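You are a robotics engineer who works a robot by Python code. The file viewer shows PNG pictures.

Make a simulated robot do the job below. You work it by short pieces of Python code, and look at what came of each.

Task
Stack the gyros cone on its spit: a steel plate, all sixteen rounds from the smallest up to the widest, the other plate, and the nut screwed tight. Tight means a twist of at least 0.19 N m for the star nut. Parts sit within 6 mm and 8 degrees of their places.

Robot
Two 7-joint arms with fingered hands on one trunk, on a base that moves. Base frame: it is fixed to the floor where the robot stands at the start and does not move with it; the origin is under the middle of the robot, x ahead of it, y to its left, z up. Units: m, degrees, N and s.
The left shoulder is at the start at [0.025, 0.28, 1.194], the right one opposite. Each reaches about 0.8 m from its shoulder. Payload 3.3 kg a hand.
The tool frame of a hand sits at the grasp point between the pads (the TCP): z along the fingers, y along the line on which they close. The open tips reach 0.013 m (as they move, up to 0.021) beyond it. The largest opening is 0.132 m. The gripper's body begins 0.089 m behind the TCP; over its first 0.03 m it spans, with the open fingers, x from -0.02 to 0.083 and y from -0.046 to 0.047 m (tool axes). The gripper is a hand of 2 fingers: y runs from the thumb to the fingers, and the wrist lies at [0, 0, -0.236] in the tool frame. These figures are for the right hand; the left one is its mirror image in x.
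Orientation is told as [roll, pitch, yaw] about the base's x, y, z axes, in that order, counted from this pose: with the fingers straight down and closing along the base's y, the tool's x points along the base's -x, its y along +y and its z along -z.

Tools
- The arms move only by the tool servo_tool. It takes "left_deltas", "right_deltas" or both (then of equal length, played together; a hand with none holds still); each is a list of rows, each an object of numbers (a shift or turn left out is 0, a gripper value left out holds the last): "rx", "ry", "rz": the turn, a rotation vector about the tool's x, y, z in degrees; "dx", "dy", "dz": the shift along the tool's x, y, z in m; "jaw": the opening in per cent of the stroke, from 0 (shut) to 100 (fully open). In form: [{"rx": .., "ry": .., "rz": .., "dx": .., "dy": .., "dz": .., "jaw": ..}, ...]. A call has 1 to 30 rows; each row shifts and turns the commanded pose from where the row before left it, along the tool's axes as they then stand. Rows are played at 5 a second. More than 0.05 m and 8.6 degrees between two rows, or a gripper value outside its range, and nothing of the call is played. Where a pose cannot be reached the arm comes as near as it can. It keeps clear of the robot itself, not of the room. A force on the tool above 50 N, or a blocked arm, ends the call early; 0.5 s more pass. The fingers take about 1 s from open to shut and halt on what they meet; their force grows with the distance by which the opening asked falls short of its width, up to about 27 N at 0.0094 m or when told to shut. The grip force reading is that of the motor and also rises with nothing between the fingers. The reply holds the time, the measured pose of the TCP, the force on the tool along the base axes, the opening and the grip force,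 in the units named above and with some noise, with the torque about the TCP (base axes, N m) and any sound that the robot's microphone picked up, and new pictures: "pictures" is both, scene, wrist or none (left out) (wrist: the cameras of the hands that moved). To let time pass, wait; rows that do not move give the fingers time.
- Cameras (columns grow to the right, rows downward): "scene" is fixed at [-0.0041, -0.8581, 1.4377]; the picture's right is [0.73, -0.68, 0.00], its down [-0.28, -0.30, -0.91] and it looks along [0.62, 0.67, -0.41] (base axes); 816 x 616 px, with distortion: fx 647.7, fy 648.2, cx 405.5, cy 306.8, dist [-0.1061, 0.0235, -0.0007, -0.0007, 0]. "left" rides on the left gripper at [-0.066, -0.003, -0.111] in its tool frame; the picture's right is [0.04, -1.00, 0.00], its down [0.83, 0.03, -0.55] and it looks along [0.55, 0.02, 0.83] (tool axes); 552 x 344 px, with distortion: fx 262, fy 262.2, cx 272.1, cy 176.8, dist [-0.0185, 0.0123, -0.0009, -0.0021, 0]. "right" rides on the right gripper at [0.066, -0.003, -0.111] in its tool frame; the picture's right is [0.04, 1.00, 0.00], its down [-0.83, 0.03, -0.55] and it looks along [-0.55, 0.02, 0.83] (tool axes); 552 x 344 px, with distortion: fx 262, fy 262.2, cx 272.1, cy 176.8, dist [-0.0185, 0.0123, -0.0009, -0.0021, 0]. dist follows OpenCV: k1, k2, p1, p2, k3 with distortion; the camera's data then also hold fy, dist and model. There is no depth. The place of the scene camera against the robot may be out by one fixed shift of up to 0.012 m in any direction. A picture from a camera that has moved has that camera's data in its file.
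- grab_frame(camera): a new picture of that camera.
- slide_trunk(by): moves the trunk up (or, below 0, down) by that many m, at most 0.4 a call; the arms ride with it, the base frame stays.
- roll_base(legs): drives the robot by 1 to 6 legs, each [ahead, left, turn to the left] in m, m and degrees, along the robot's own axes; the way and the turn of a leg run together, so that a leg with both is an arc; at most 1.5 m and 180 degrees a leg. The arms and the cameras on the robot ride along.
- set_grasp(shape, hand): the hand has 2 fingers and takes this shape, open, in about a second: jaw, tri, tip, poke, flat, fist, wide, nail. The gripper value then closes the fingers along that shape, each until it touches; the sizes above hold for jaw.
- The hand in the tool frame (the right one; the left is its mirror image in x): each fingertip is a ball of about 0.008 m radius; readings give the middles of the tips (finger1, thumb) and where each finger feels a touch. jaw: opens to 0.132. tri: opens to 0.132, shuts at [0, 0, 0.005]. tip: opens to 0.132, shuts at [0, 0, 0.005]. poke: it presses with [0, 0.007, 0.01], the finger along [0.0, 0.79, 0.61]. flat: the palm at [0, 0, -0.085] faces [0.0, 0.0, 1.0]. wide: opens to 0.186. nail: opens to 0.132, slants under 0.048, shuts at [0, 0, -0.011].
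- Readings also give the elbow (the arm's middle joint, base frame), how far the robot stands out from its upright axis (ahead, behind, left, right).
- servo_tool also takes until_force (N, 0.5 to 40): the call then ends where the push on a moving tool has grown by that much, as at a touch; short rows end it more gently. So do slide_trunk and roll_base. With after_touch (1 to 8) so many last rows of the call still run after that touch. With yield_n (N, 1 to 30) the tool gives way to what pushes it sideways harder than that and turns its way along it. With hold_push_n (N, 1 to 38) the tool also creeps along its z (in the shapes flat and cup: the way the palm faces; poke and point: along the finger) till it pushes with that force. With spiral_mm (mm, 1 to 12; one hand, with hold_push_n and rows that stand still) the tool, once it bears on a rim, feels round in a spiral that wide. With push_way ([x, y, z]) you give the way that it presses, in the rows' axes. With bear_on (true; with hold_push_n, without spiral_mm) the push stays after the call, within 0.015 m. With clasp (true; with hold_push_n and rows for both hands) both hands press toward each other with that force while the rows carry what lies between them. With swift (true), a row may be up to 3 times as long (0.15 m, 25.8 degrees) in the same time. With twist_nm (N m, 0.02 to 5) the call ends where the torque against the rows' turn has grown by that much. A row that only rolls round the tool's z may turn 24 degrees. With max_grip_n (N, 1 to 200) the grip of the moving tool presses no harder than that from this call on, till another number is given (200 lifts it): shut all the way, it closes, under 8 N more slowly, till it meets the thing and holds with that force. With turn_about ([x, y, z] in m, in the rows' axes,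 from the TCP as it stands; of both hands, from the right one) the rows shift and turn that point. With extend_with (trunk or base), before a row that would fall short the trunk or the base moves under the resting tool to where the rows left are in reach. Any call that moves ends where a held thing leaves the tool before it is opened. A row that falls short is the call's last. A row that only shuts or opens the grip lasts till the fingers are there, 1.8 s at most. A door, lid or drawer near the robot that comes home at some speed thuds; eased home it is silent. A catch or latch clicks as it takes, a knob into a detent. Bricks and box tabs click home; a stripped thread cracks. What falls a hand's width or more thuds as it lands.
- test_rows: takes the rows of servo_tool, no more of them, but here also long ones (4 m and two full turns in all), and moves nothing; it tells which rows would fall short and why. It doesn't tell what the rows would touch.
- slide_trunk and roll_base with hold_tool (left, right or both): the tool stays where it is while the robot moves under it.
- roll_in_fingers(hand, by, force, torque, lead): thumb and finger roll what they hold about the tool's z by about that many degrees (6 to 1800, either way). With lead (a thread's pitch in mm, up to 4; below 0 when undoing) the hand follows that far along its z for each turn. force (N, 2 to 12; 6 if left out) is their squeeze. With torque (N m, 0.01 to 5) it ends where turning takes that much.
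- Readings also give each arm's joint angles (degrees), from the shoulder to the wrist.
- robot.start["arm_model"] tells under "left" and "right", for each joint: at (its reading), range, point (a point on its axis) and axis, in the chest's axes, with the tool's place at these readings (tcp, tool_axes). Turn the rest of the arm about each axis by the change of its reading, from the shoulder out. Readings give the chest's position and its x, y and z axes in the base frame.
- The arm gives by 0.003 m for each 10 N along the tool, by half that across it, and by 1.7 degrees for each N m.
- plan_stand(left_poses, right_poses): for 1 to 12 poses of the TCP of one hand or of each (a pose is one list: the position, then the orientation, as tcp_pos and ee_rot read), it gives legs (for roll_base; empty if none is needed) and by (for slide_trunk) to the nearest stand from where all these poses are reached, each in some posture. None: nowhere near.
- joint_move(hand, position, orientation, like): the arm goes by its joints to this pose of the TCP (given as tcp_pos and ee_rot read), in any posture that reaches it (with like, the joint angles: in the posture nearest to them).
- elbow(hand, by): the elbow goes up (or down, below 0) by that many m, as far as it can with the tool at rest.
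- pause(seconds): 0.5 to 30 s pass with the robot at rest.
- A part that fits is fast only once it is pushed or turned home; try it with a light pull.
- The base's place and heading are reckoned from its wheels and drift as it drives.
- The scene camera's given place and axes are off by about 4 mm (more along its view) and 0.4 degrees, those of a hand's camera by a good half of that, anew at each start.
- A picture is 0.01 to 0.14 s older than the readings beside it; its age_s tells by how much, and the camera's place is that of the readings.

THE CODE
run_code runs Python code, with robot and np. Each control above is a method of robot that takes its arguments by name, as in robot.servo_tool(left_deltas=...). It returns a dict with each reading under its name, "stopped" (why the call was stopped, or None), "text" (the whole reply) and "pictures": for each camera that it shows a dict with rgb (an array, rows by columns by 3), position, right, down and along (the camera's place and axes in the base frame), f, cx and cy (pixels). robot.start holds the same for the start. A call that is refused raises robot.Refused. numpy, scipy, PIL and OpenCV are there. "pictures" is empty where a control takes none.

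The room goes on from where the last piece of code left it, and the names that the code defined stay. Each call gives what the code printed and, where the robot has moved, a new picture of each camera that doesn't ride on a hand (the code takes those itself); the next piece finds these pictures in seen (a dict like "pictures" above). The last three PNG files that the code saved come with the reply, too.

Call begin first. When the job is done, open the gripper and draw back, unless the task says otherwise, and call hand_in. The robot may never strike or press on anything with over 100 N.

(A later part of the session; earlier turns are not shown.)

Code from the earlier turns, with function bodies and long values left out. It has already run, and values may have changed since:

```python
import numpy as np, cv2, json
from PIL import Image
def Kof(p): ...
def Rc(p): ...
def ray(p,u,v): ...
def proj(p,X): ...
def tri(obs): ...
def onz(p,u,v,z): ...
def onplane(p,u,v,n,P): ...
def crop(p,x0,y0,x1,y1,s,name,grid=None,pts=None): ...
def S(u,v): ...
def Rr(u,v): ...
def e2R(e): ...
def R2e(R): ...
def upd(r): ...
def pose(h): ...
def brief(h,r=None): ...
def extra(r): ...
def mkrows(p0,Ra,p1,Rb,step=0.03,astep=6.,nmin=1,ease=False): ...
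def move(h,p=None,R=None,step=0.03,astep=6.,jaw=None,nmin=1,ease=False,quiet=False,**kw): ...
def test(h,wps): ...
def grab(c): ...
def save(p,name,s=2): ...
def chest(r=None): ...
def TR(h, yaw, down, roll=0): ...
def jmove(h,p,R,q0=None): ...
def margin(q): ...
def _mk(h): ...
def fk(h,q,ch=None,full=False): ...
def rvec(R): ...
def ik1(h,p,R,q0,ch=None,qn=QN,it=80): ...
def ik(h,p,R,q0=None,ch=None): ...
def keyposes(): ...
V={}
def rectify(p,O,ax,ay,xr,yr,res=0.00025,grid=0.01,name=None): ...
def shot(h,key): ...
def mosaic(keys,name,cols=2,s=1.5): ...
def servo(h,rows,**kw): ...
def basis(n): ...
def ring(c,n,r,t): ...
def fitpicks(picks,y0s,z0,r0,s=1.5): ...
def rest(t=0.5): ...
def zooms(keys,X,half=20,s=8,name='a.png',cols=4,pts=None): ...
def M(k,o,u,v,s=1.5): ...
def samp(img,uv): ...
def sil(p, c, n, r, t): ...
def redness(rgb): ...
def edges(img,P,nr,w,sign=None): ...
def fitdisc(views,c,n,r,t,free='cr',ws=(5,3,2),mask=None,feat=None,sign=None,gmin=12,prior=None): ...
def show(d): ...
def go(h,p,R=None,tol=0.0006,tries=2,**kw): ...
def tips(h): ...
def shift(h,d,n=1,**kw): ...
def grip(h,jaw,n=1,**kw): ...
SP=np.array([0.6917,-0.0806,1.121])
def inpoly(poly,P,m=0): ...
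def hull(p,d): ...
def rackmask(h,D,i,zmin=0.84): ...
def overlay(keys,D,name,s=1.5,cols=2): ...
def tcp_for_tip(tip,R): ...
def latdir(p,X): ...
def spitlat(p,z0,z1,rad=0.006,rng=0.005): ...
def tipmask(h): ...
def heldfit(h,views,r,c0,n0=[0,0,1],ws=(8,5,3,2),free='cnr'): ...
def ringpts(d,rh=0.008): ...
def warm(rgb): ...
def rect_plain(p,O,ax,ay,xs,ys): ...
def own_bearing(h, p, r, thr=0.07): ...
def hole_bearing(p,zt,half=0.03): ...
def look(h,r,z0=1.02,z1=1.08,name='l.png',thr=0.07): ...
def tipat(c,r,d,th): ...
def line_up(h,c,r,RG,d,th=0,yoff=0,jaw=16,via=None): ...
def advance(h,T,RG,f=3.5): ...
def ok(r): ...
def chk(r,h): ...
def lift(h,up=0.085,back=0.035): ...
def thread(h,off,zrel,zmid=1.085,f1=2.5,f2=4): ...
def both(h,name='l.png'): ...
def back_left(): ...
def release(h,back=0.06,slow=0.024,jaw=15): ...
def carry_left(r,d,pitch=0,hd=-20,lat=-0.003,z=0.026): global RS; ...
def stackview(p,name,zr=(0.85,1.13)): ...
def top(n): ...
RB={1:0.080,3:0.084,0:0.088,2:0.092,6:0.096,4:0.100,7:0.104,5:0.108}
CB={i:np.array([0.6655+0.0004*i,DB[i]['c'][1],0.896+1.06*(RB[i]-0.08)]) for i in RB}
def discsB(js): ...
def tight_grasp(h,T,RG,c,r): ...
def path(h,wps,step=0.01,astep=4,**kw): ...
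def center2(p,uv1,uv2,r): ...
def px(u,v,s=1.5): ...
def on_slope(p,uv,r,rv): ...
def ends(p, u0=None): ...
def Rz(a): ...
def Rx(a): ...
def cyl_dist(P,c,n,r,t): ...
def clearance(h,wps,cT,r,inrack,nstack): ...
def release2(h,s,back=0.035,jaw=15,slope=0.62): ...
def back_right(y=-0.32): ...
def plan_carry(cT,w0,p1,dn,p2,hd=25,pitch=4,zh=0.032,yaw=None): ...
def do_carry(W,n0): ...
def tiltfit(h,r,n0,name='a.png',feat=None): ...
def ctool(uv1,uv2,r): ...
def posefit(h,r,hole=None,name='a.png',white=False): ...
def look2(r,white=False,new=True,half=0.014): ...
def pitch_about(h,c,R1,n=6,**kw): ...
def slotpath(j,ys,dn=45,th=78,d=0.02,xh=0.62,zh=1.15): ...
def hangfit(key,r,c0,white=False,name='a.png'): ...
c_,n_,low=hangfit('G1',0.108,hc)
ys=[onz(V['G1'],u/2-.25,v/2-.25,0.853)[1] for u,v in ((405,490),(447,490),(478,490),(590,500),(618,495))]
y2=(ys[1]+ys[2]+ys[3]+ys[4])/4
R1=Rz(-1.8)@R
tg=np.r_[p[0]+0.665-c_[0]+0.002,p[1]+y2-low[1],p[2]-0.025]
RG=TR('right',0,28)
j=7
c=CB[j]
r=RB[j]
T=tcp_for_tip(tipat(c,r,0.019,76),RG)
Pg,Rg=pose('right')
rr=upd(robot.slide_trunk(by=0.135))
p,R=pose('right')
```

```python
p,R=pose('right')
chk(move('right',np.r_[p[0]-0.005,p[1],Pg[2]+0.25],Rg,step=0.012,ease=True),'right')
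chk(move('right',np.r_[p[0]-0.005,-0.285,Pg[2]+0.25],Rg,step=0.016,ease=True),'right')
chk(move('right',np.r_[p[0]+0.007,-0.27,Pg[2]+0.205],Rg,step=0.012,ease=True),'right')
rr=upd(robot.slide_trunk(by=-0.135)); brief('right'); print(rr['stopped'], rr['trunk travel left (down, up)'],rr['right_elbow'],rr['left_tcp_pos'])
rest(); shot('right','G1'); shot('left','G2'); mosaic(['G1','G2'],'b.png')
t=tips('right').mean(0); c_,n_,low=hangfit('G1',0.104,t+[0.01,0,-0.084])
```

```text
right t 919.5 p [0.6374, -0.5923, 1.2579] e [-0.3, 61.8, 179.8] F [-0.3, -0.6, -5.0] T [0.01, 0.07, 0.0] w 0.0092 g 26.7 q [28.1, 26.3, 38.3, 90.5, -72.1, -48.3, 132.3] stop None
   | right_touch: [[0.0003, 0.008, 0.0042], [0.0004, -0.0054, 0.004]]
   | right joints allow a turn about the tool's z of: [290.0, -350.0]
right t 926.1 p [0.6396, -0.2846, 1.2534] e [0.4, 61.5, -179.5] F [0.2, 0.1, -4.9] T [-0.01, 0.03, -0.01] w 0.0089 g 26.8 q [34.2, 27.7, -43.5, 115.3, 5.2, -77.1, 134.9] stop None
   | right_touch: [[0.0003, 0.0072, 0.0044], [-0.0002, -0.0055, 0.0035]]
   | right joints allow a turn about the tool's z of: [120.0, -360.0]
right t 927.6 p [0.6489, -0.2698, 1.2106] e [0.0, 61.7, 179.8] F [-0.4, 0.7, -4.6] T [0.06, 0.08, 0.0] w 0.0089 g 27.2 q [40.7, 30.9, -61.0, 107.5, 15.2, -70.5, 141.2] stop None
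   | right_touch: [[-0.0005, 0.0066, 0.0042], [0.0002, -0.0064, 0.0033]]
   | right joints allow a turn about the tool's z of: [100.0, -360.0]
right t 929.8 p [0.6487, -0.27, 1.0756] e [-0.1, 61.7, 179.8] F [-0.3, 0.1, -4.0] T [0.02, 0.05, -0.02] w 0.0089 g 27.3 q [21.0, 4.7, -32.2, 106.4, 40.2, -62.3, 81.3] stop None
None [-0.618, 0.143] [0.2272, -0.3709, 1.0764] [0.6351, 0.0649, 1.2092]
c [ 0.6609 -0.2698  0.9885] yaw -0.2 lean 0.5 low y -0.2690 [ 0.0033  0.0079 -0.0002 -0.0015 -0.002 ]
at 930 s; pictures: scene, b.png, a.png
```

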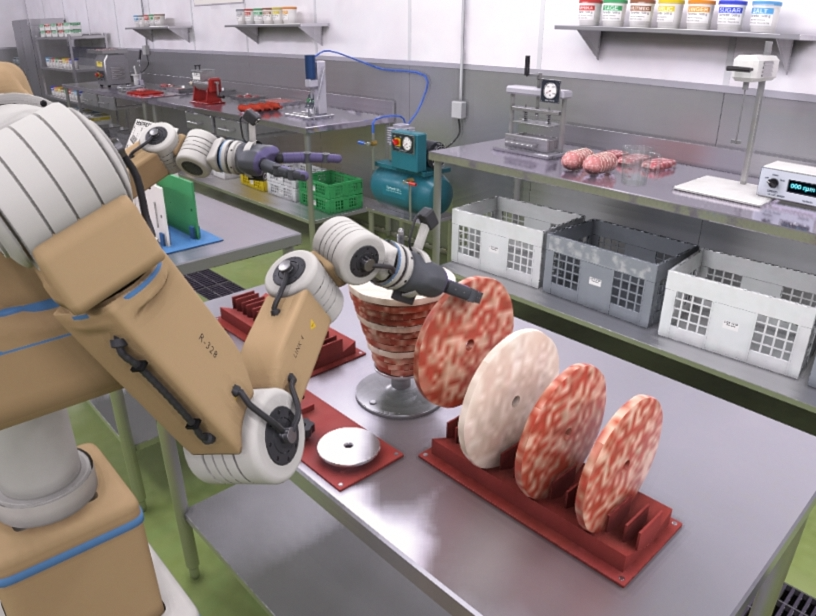

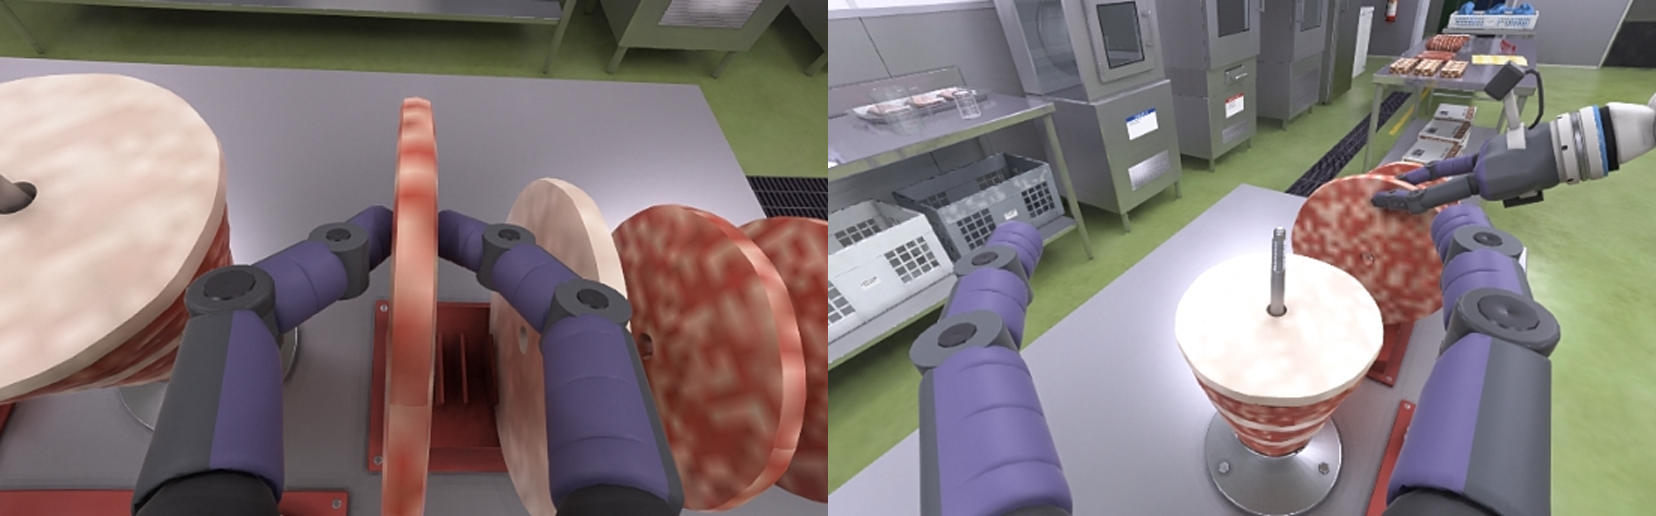

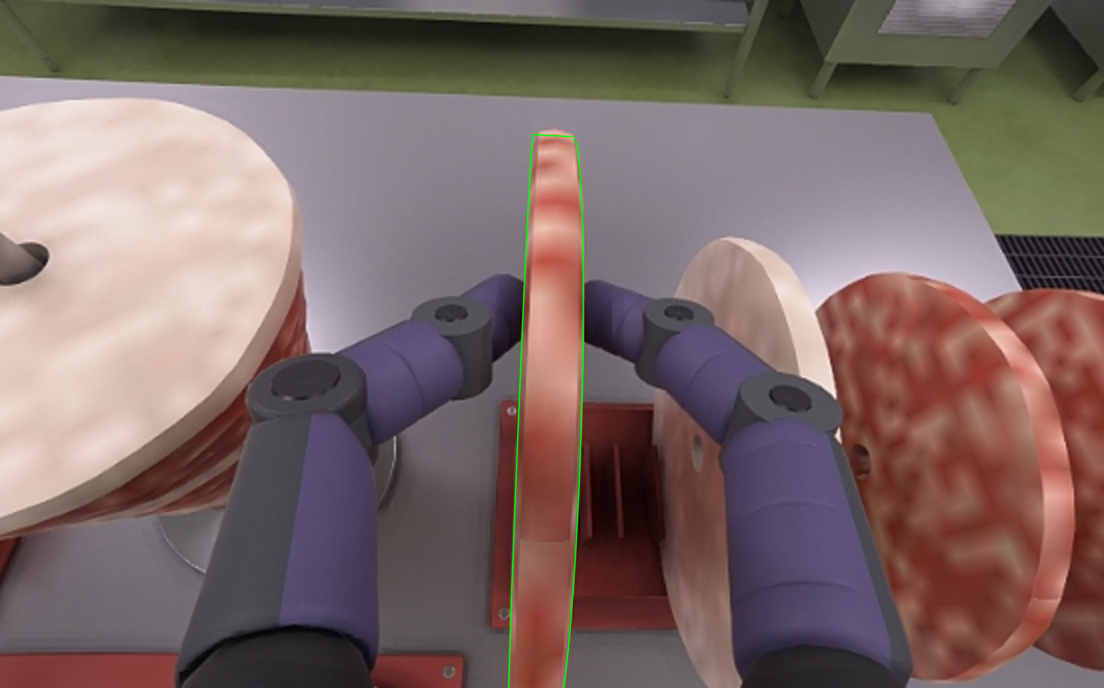

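```python
ys=[onz(V['G1'],u/2-.25,v/2-.25,0.853)[1] for u,v in ((588,490),(619,490))]; print(np.round(ys,4))
y0=(ys[0]+ys[1])/2+0.0460; print(y0)
p,R=pose('right'); R1=R
tg=np.r_[p[0]+0.666-c_[0],p[1]+y0-low[1],p[2]-0.022]
go('right',tg,R1,step=0.008,tol=0.001,tries=1)
rr=move('right',tg-[0,0,0.06],R1,step=0.003,until_force=3.5); print('centre z',c_[2]+pose('right')[0][2]-p[2])
rest(); shot('right','G1'); shot('left','G2'); mosaic(['G1','G2'],'a.png')
```

```text
[-0.3045 -0.3244]
-0.2684371225642475
right t 933.1 p [0.6544, -0.2672, 1.0547] e [0.0, 61.7, 179.9] F [0.3, 0.4, -5.9] T [0.0, 0.03, -0.01] w 0.0089 g 27.0 q [18.9, 3.4, -30.1, 102.9, 35.3, -57.7, 84.1] stop None
STOPPED stopped in row 17 (right hand): the force on the tool changed by as much as was asked; the commanded pose now lies on the row's line, as far along as the tool got
right t 937.0 p [0.6535, -0.2693, 1.0114] e [0.0, 61.7, 179.8] F [1.1, -0.2, -3.1] T [0.01, 0.01, -0.02] w 0.0089 g 27.1 q [14.8, 2.5, -27.2, 97.5, 28.5, -49.2, 88.6] stop stopped in row 17 (right hand): the force on the tool changed by as much as was asked; the commanded pose now lies on the row's line, as far along as the tool got
   | right_touch: [[0.0004, 0.0062, 0.003], [0.0002, -0.0058, 0.0042]]
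   | right joints allow a turn about the tool's z of: [30.0, -360.0]
   | stopped in row 17 (right hand): the force on the tool changed by as much as was asked; the commanded pose now lies on the row's line, as far along as the tool got
centre z 0.9237359008474328
at 938 s; pictures: scene, a.png
```

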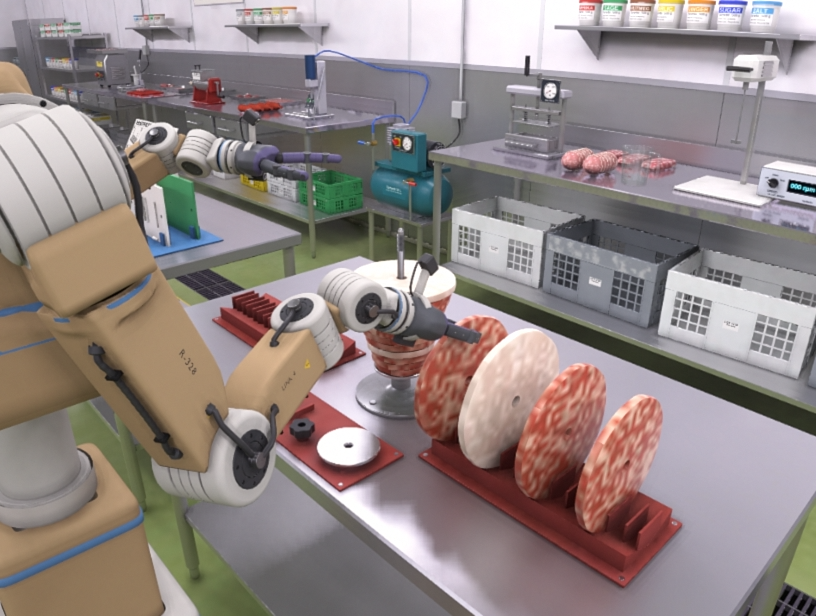

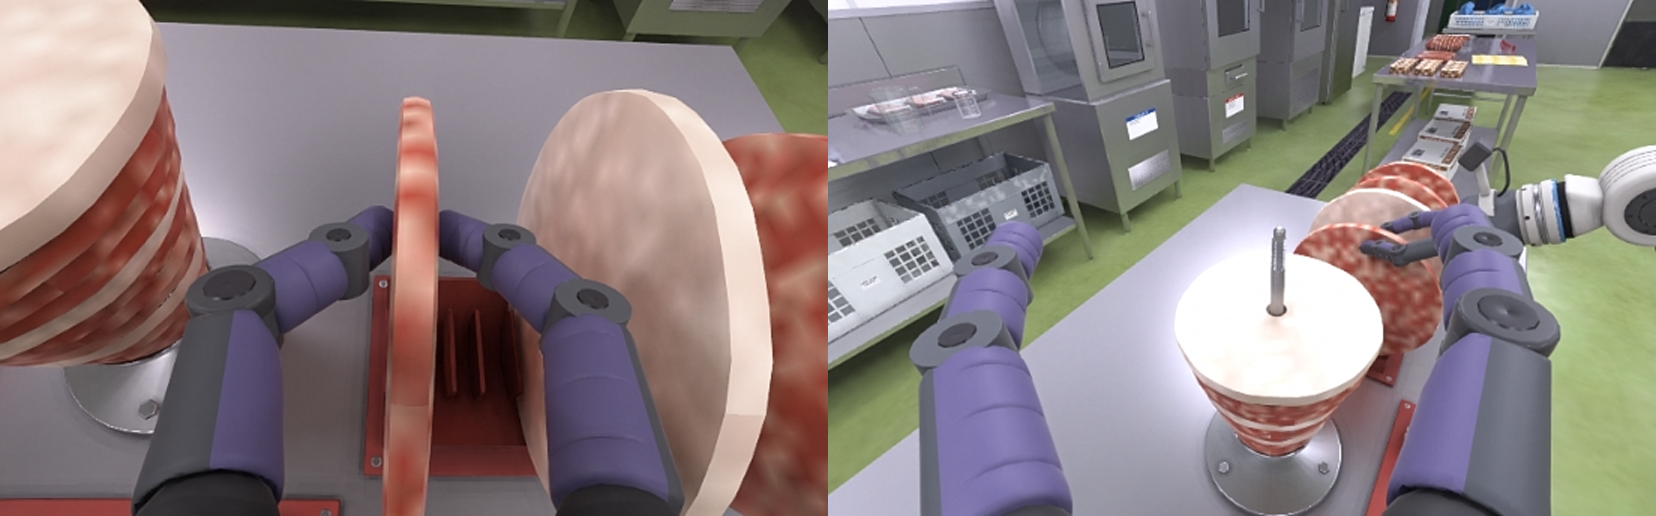

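```python
rr=shift('right',[0,0,-0.004],4,until_force=3); brief('right')
grip('right',18,4)
p,R=pose('right'); chk(move('right',p-R[:,2]*0.05+[0,0,0.02],R,step=0.01),'right')
rest(); shot('right','G1'); shot('left','G2')
CB[7]=np.array([0.667,-0.2688,0.9214])
RG=TR('right',0,28); j=6; c=CB[j]; r=RB[j]; dd=r-0.031
p,R=pose('right')
chk(move('right',[0.56,p[1]-0.02,1.07],RG,quiet=True),'right')
chk(move('right',[0.55,c[1],1.05],RG,quiet=True,ease=True),'right')
T=line_up('right',c,r,RG,dd,th=32,jaw=18); print(T)
overlay(['G1','G'],discsB([4,5,6,7]),'a.png',1.5); print(tips('right'))
```

```text
STOPPED stopped in row 4 (right hand): the force on the tool changed by as much as was asked; the commanded pose now lies on the row's line, as far along as the tool got
right t 938.8 p [0.6532, -0.2691, 1.0113] e [0.0, 61.7, 179.9] F [1.6, 0.7, -1.5] T [-0.02, 0.02, 0.0] w 0.0089 g 26.9 q [14.7, 2.5, -27.1, 97.4, 28.5, -49.1, 88.6] stop stopped in row 4 (right hand): the force on the tool changed by as much as was asked; the commanded pose now lies on the row's line, as far along as the tool got
right t 940.3 p [0.6531, -0.2698, 1.0112] e [-0.1, 61.9, 180.0] F [0.5, -0.5, -0.3] T [-0.01, 0.03, 0.0] w 0.0229 g 0.1 q [14.6, 2.5, -27.0, 97.4, 28.3, -49.0, 88.7] stop None
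   | left_mean force: [0.07, 0.03, -0.08]
   | right_mean force: [0.25, 0.19, -0.46]
   | right joints allow a turn about the tool's z of: [30.0, -360.0]
right t 942.1 p [0.6077, -0.2691, 1.055] e [-0.1, 61.9, 180.0] F [0.0, 0.1, 0.5] T [0.0, 0.02, 0.0] w 0.0229 g 0.1 q [12.9, 3.9, -34.2, 112.8, 48.1, -58.3, 73.0] stop None
   | right joints allow a turn about the tool's z of: [40.0, -360.0]
right t 950.5 p [0.5684, -0.5465, 0.9691] e [-0.5, 61.8, 179.4] F [-0.7, 0.0, 0.1] T [0.0, 0.0, 0.01] w 0.0229 g 0.0 q [-10.3, 44.2, 1.8, 99.4, -14.9, -21.7, 138.4] stop None
[ 0.6376 -0.5467  0.9315]
[[ 0.573  -0.5666  0.9665]
 [ 0.5725 -0.5257  0.9662]]
at 951 s; pictures: scene, a.png
```

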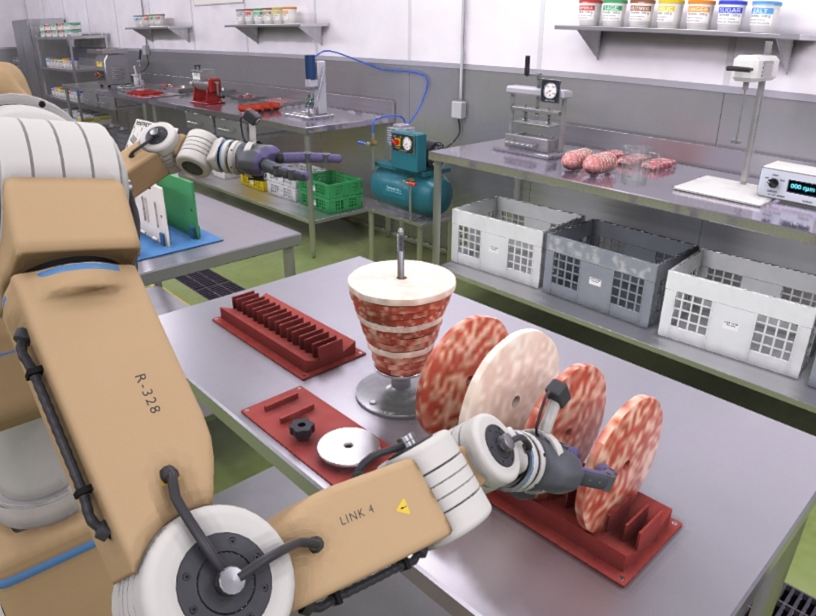

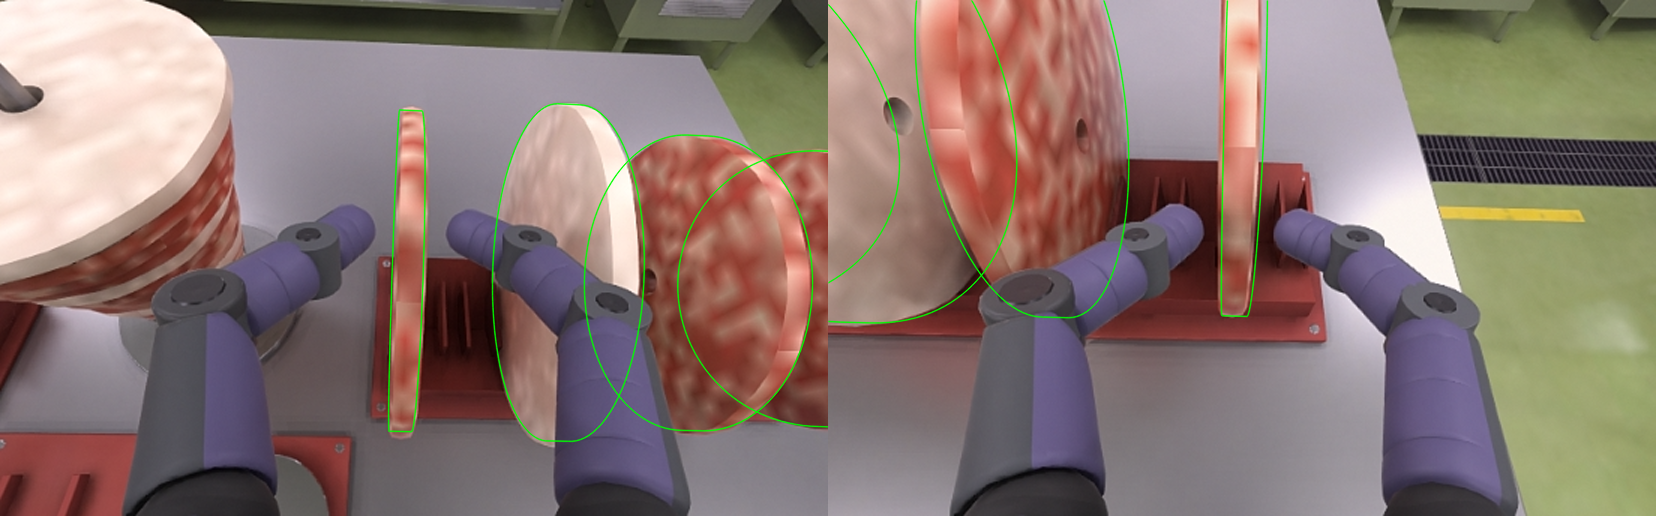

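```python
rr=advance('right',T+[0,0.0005,0],RG,f=3.5)
grip('right',0,4,max_grip_n=27); Pg,Rg=pose('right'); print(tips('right'))
cT=Rg.T@(c-Pg); cT[1]=0; print('cT',cT)
w0=[(Pg+[0,0,0.06],Rg)]
W=plan_carry(cT,w0,[0.60,-0.547,1.075],28,[0.585,-0.30,1.17],hd=25,pitch=3,zh=0.034)
clearance('right',W,cT,r,[4,5,7],12); test('right',W)
```

```text
right t 956.8 p [0.6372, -0.5456, 0.9303] e [0.1, 62.1, -180.0] F [0.6, -0.3, -0.7] T [0.03, -0.02, -0.04] w 0.0229 g 0.1 q [8.5, 36.9, -7.3, 76.8, -14.8, -15.4, 129.0] stop None
   None left to go [ 0.0004 -0.0006  0.0012]
right t 958.3 p [0.639, -0.5452, 0.9316] e [0.0, 62.0, -179.9] F [1.5, 1.0, 0.8] T [-0.01, -0.01, 0.01] w 0.0083 g 27.3 q [8.5, 36.9, -7.3, 76.7, -14.7, -15.4, 129.0] stop None
   | left_mean force: [-0.06, 0.05, 0.11]
   | right_mean force: [0.62, -0.19, 0.18]
   | right_touch: [[-0.0005, 0.006, 0.0046], [0.0001, -0.008, 0.0047]]
   | right joints allow a turn about the tool's z of: [260.0, -360.0]
[[ 0.6438 -0.5546  0.9287]
 [ 0.6425 -0.5323  0.9299]]
cT [-0.0029  0.      0.0343]
[ 0.639 -0.545  0.992] [  9.  44.  -7.  87. -20. -23. 139.] 0.0 0.0 round: B4 0.079 arm: B4 0.046 tors 0.025
[ 0.6   -0.547  1.075] [  1.  60.  -1. 108. -27. -30. 161.] 0.0 0.0 round: B4 0.079 arm: B4 0.085 tors 0.025
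[ 0.596 -0.485  1.111] [  7.  56.  -7. 120. -28. -47. 141.] 0.0 0.0 round: B4 0.039 arm: B4 0.136 tors 0.023
[ 0.592 -0.424  1.146] [  8.  43.  -9. 129. -17. -58.  99.] 0.0 0.0 round: B4 0.035 arm: B4 0.152 tors 0.018
[ 0.589 -0.362  1.17 ] [  3.  18.  -9. 132.   4. -53.  36.] 0.0 0.0 round: B4 0.063 arm: B5 0.159 tors 0.010
[ 0.585 -0.3    1.17 ] [ -2.  13. -13. 127.   5. -33.  10.] 0.0 0.0 round: B5 0.107 arm: B5 0.151 tors 0.000
[ 0.639 -0.137  1.17 ] [ 15.   2. -27. 104.   1. -24.   8.] 0.0 0.0 round: spit 0.046 arm: stack 0.105 tors 0.000
[ 0.659 -0.092  1.155] [ 18.  -6. -29.  93.   4. -18.   2.] 0.0 0.0 round: spit 0.036 arm: stack 0.071 tors 0.000
every row is in reach
right fingertips at the last pose, as now bent (base frame): [[0.661, -0.091, 1.164], [0.661, -0.091, 1.141]]
at 958 s; pictures: scene
```

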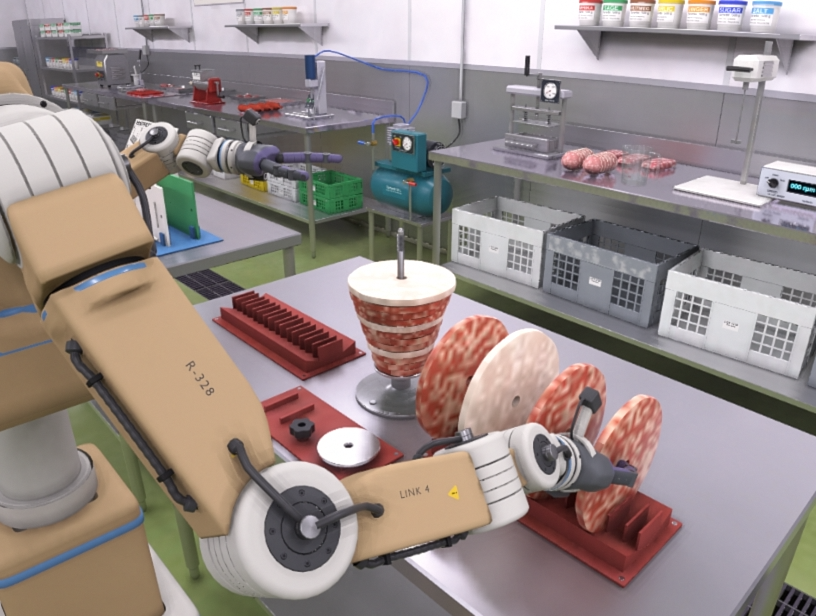

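```python
W=plan_carry(cT,w0,[0.60,-0.547,1.09],28,[0.585,-0.30,1.18],hd=25,pitch=3,zh=0.034)
rr=shift('right',[0,0,0.03],6,until_force=12); brief('right'); chk(rr,'right')
do_carry(W,2)
off,d=look2(r)
```

```text
right t 960.0 p [0.6378, -0.5455, 0.9598] e [0.2, 61.8, -179.9] F [-0.2, 0.5, -3.6] T [-0.02, 0.13, -0.02] w 0.0083 g 26.8 q [7.7, 39.1, -4.9, 83.1, -18.2, -20.4, 132.4] stop None
right t 962.6 p [0.5977, -0.5483, 1.0921] e [0.0, 62.2, -179.5] F [-0.3, 0.9, -4.6] T [-0.02, 0.14, 0.0] w 0.0083 g 26.6 q [1.0, 53.4, 9.5, 109.6, -38.2, -32.2, 159.1] stop None
right t 967.2 p [0.5887, -0.2998, 1.1785] e [90.2, 0.1, -80.2] F [0.2, -0.9, -4.4] T [0.0, 0.14, -0.03] w 0.008 g 27.1 q [6.8, 29.3, -32.5, 128.6, 26.4, -36.3, 13.9] stop None
right t 972.5 p [0.6602, -0.0944, 1.1543] e [93.0, -0.1, -65.0] F [-0.3, 0.0, -4.5] T [0.02, 0.14, -0.01] w 0.0081 g 26.8 q [26.0, 5.7, -45.7, 93.5, 17.9, -20.8, 15.3] stop None
   | right_touch: [[-0.0003, 0.0063, 0.0042], [0.0006, -0.007, 0.0055]]
   | right joints allow a turn about the tool's z of: [80.0, -260.0]
fit off mm [ 1.2 -6.7] z 1.1511 tilt [5.6 1.1] lever 0.0292 dz 1.3
top hole lat -1.2 sc 0.70 top-hole off [ 2.2 -6.4]
at 973 s; pictures: scene, b.png, a.png
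```

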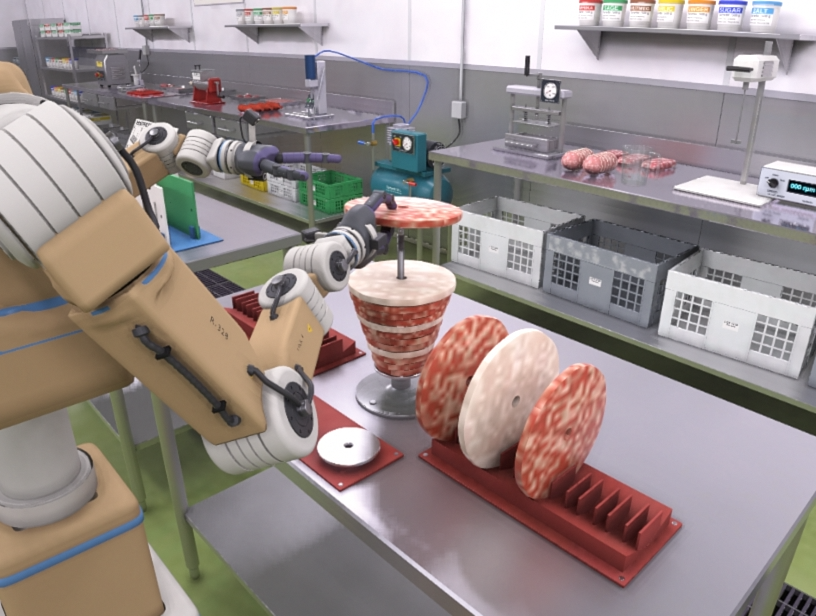

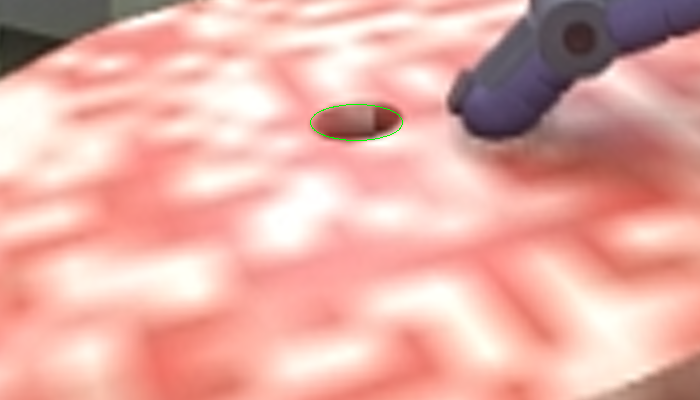

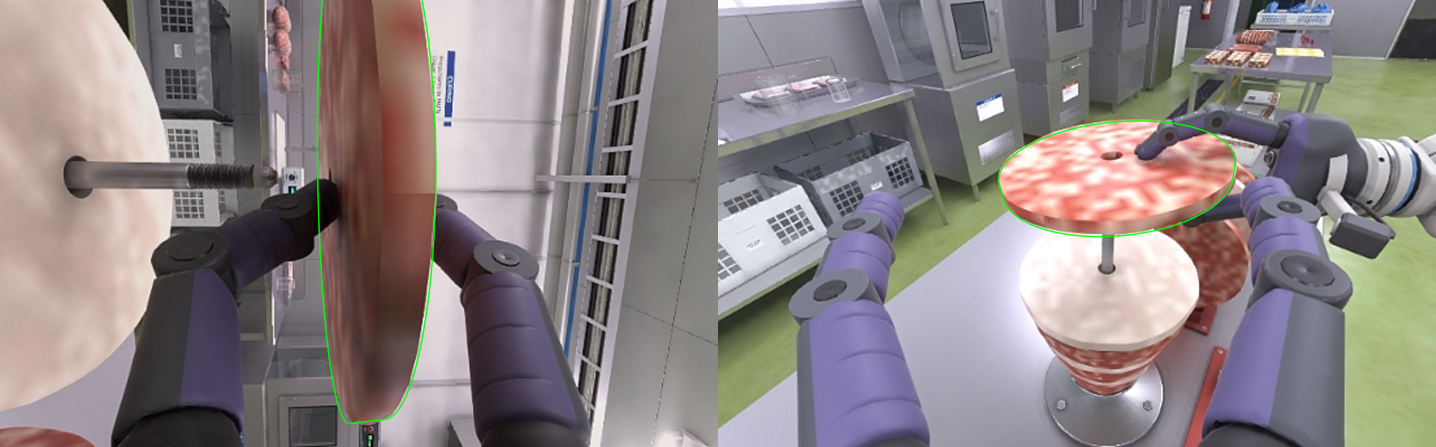

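```python
shift('right',-off-np.array([0,0,0.007]),4); brief('right')
off,d=look2(r)
Image.fromarray(cv2.resize(V['H1']['rgb'][90:200,170:330],None,fx=6,fy=6,interpolation=cv2.INTER_CUBIC)).save('c.png')
```

```text
right t 974.2 p [0.6579, -0.089, 1.1494] e [93.0, 0.0, -65.0] F [0.3, 0.5, -4.2] T [0.0, 0.08, -0.04] w 0.0081 g 26.8 q [25.4, 4.8, -46.3, 92.2, 18.8, -19.4, 14.6] stop None
fit off mm [-0.1 -0.6] z 1.1444 tilt [5.6 1.2] lever 0.0304 dz -0.5
top hole lat -0.6 sc 0.74 top-hole off [-0.1 -0.3]
at 975 s; pictures: scene, b.png, a.png, c.png
```

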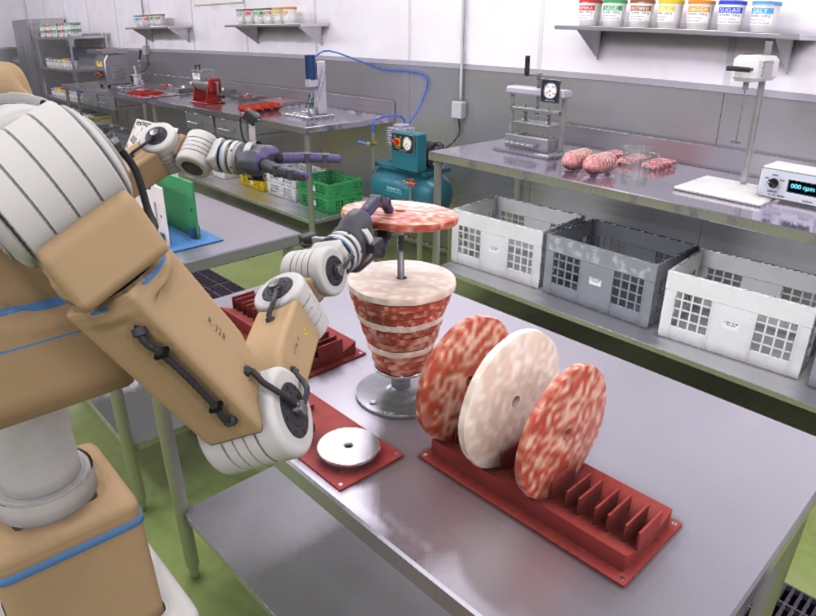

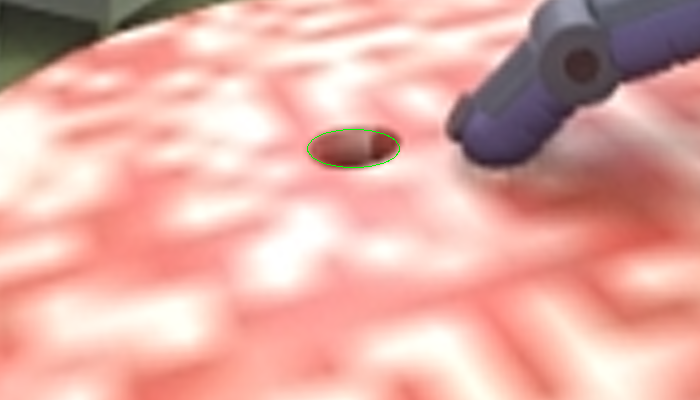

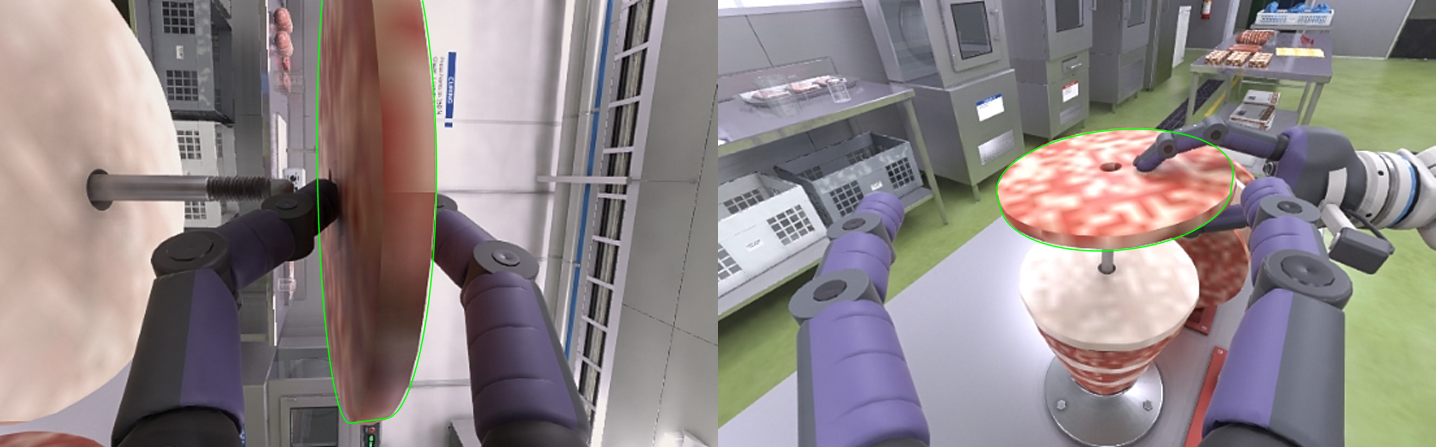

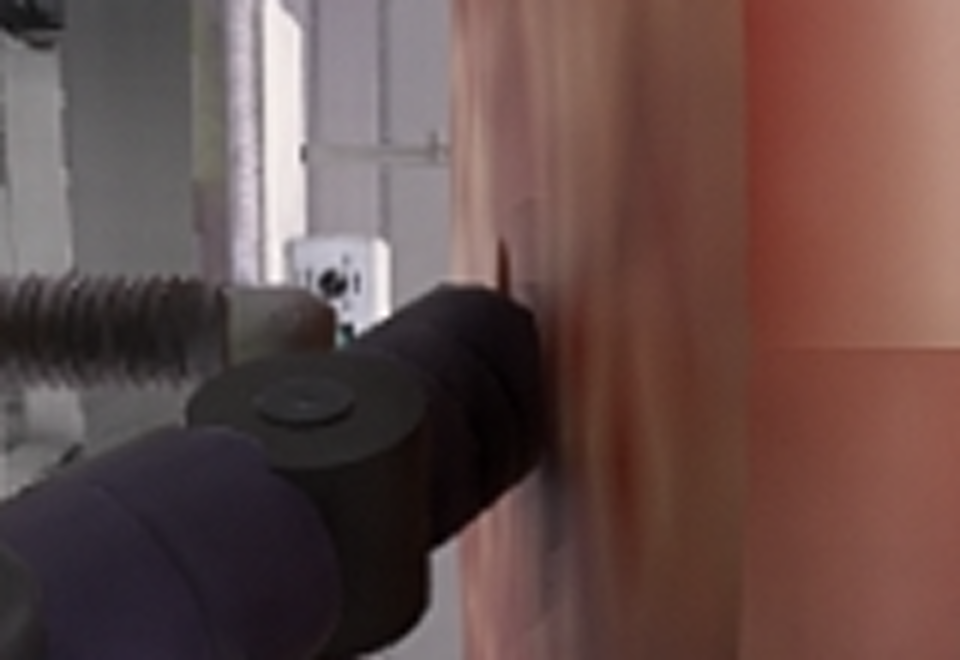

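```python
k=thread('right',off+np.array([0.0,0.0005,0]),top(12)+0.070,f1=3)
if k:
    p,R=pose('right'); cc=np.r_[SP[:2],p[2]-0.003]
    rr=pitch_about('right',cc,TR('right',25,6,-90),until_force=4)
    if ok(rr):
        rr=move('right',np.r_[pose('right')[0][:2],top(12)+0.056],step=0.003,until_force=3)
print(pose('right')[0][2]-top(12)); both('right')
```

```text
right t 978.4 p [0.66, -0.0868, 1.1003] e [93.1, -0.1, -65.2] F [-0.5, -1.2, -3.8] T [-0.01, 0.14, 0.01] w 0.0081 g 26.7 q [23.4, 3.7, -47.0, 83.6, 19.5, -10.0, 15.6] stop None
right t 980.1 p [0.6602, -0.0887, 1.1066] e [83.8, 0.4, -64.9] F [-0.1, -0.7, -4.4] T [-0.02, 0.15, 0.01] w 0.0078 g 27.2 q [26.2, 5.6, -46.6, 91.3, 15.4, -27.6, 17.7] stop None
right t 981.8 p [0.6587, -0.0866, 1.0873] e [83.9, 0.4, -64.8] F [-0.1, 0.6, -4.6] T [-0.02, 0.13, -0.03] w 0.0078 g 26.6 q [25.2, 5.2, -47.1, 88.1, 15.9, -23.8, 17.8] stop None
   | right_touch: [[0.0002, 0.0048, 0.0041], [-0.0005, -0.0074, 0.0049]]
   | right joints allow a turn about the tool's z of: [60.0, -270.0]
0.05589999999999984
at 982 s; pictures: scene, l.png
```

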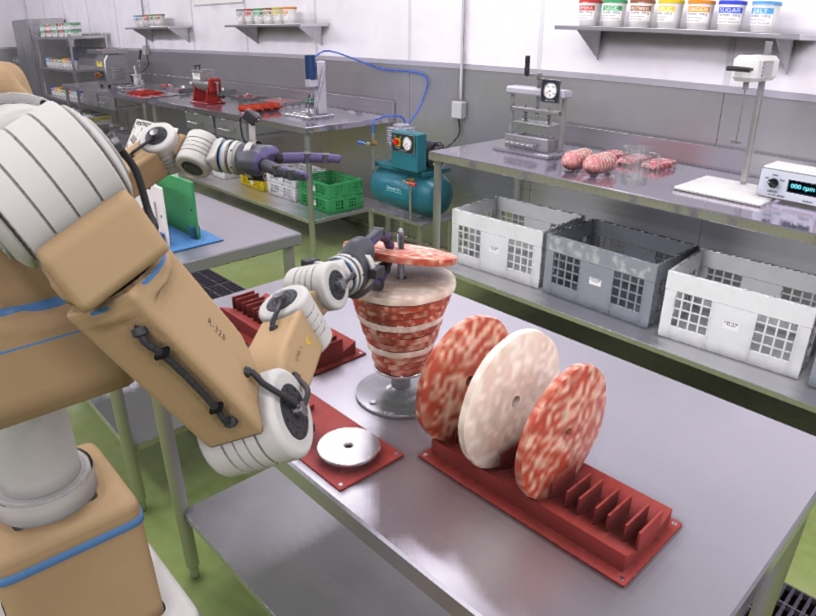

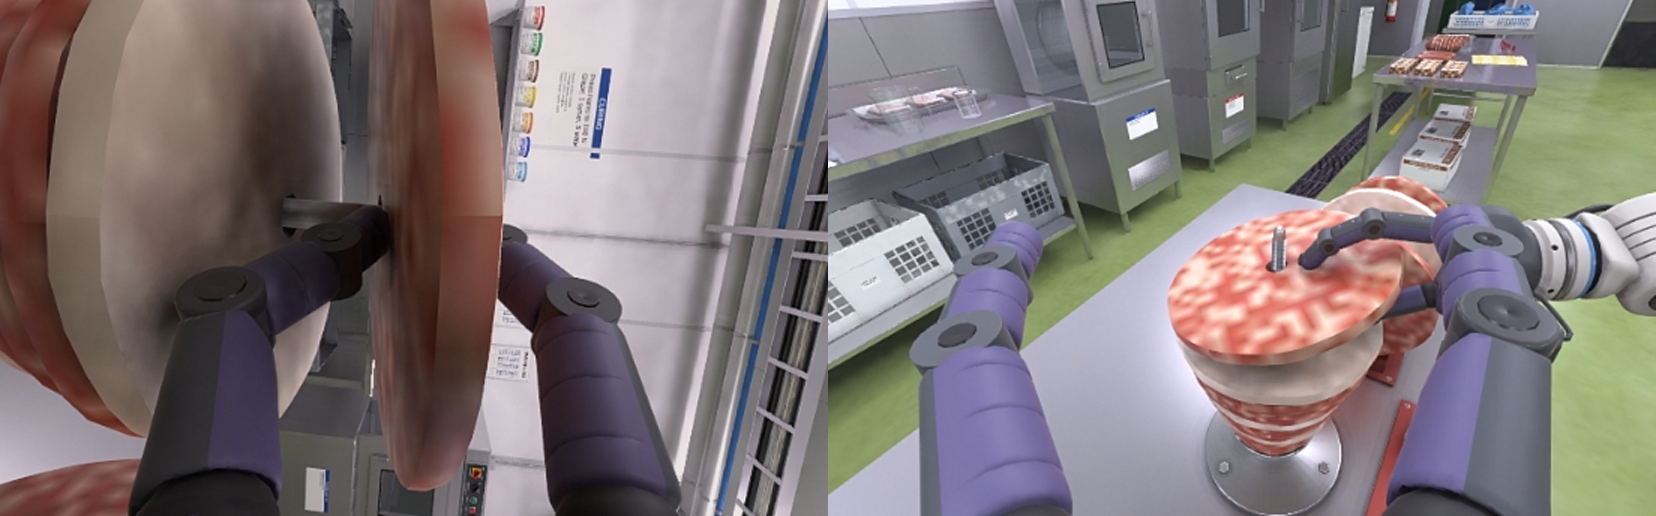

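```python
def release3(h,s,zend,flat=0.008,back=0.035,jaw=15):
    r=servo(h,[dict(jaw=jaw),dict(),dict()]); print('  rel',r.get(h+'_touch'),r[h+'_ft_force'])
    p,R=pose(h); a=-R[:,2]*[1,1,0]; a/=np.linalg.norm(a)
    p0=p+a*flat; p1=p+a*(s-0.002); p1[2]=zend
    r=path(h,[(p0,R),(p1,R),(p1+a*0.018,R)],step=0.003,until_force=12); brief(h); extra(r)
    if ok(r): r=move(h,p1+a*(0.018+back),R,step=0.01,quiet=True); extra(r)
    return ok(r)
k=release3('right',0.062,top(12)+0.024); both('right')
```

```text
rel [None, [0.0003, -0.0139, 0.0056]] [-0.2, -0.5, -1.1]
right t 991.5 p [0.5883, -0.1203, 1.0536] e [83.9, 0.5, -65.0] F [0.3, -0.3, 0.4] T [-0.03, -0.02, -0.04] w 0.0188 g 0.1 q [12.2, 13.1, -49.0, 101.2, 21.1, -21.3, 13.5] stop None
   | right joints allow a turn about the tool's z of: [140.0, -230.0]
   | right joints allow a turn about the tool's z of: [180.0, -200.0]
at 993 s; pictures: scene, l.png
```

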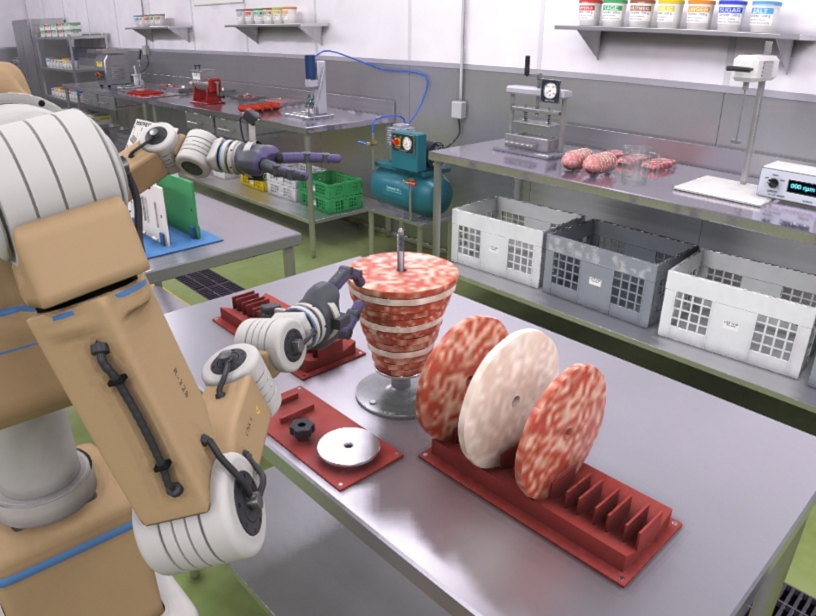

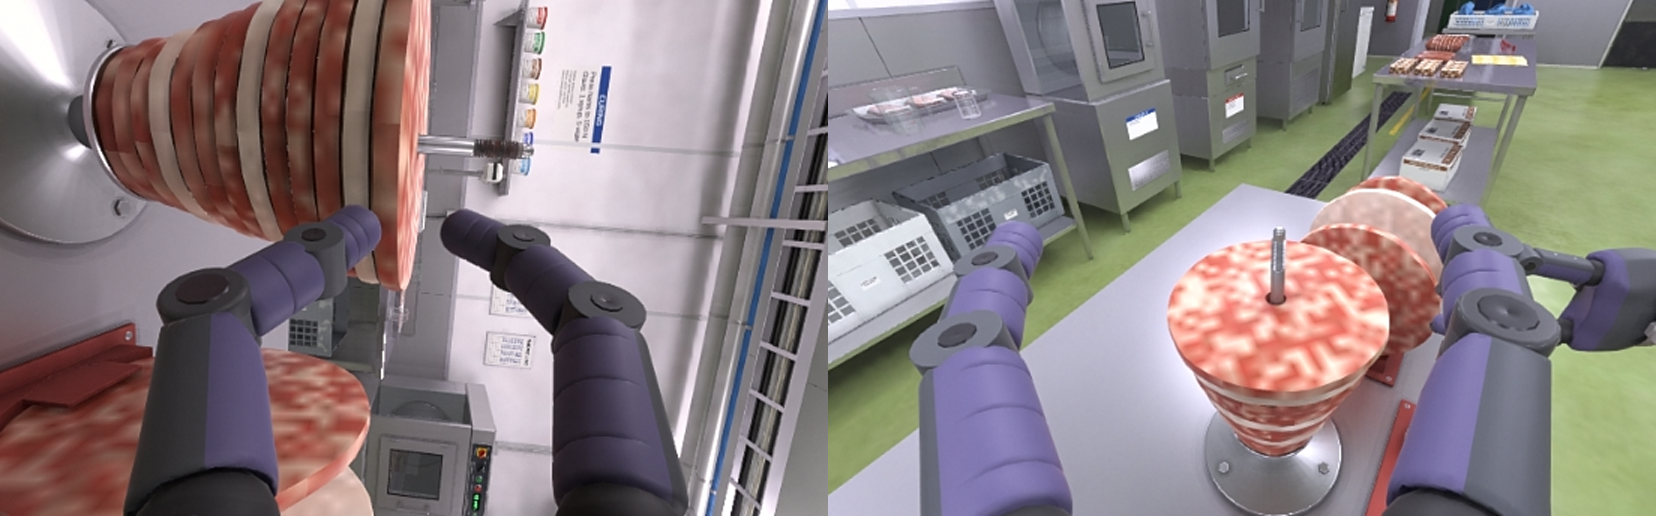

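```python
def back_right(y=-0.32):
    p,R=pose('right')
    chk(move('right',[0.535,-0.18,max(p[2],1.09)],TR('right',15,3,-90),quiet=True),'right')
    chk(move('right',[0.545,max(y,-0.36),1.08],TR('right',0,20,0),astep=7.5,quiet=True),'right')
    if y<-0.38: chk(move('right',[0.54,y,1.06],TR('right',0,24,0),quiet=True),'right')
j=4; c=CB[j]; r=RB[j]; dd=r-0.030; RG=TR('right',0,28)
back_right(c[1]); brief('right')
T=line_up('right',c,r,RG,dd,th=33,jaw=18); print(T)
overlay(['G'],discsB([4,5,7]),'a.png',1.5); print(tips('right'))
```

```text
right t 999.4 p [0.5401, -0.4527, 1.0597] e [-0.4, 66.1, -179.7] F [-0.4, 0.3, -0.6] T [-0.01, 0.04, 0.01] w 0.0197 g 0.0 q [-13.2, 55.4, -12.1, 127.8, 4.5, -43.1, 143.0] stop None
right t 1003.1 p [0.5644, -0.452, 0.9758] e [0.2, 62.3, -179.8] F [-0.5, -0.1, -0.6] T [-0.02, 0.01, 0.03] w 0.0235 g 0.0 q [-6.2, 44.9, -19.4, 111.0, 5.1, -35.8, 135.0] stop None
[ 0.638  -0.4526  0.9357]
[[ 0.57   -0.4722  0.974 ]
 [ 0.5689 -0.431   0.9733]]
at 1004 s; pictures: scene, a.png
```

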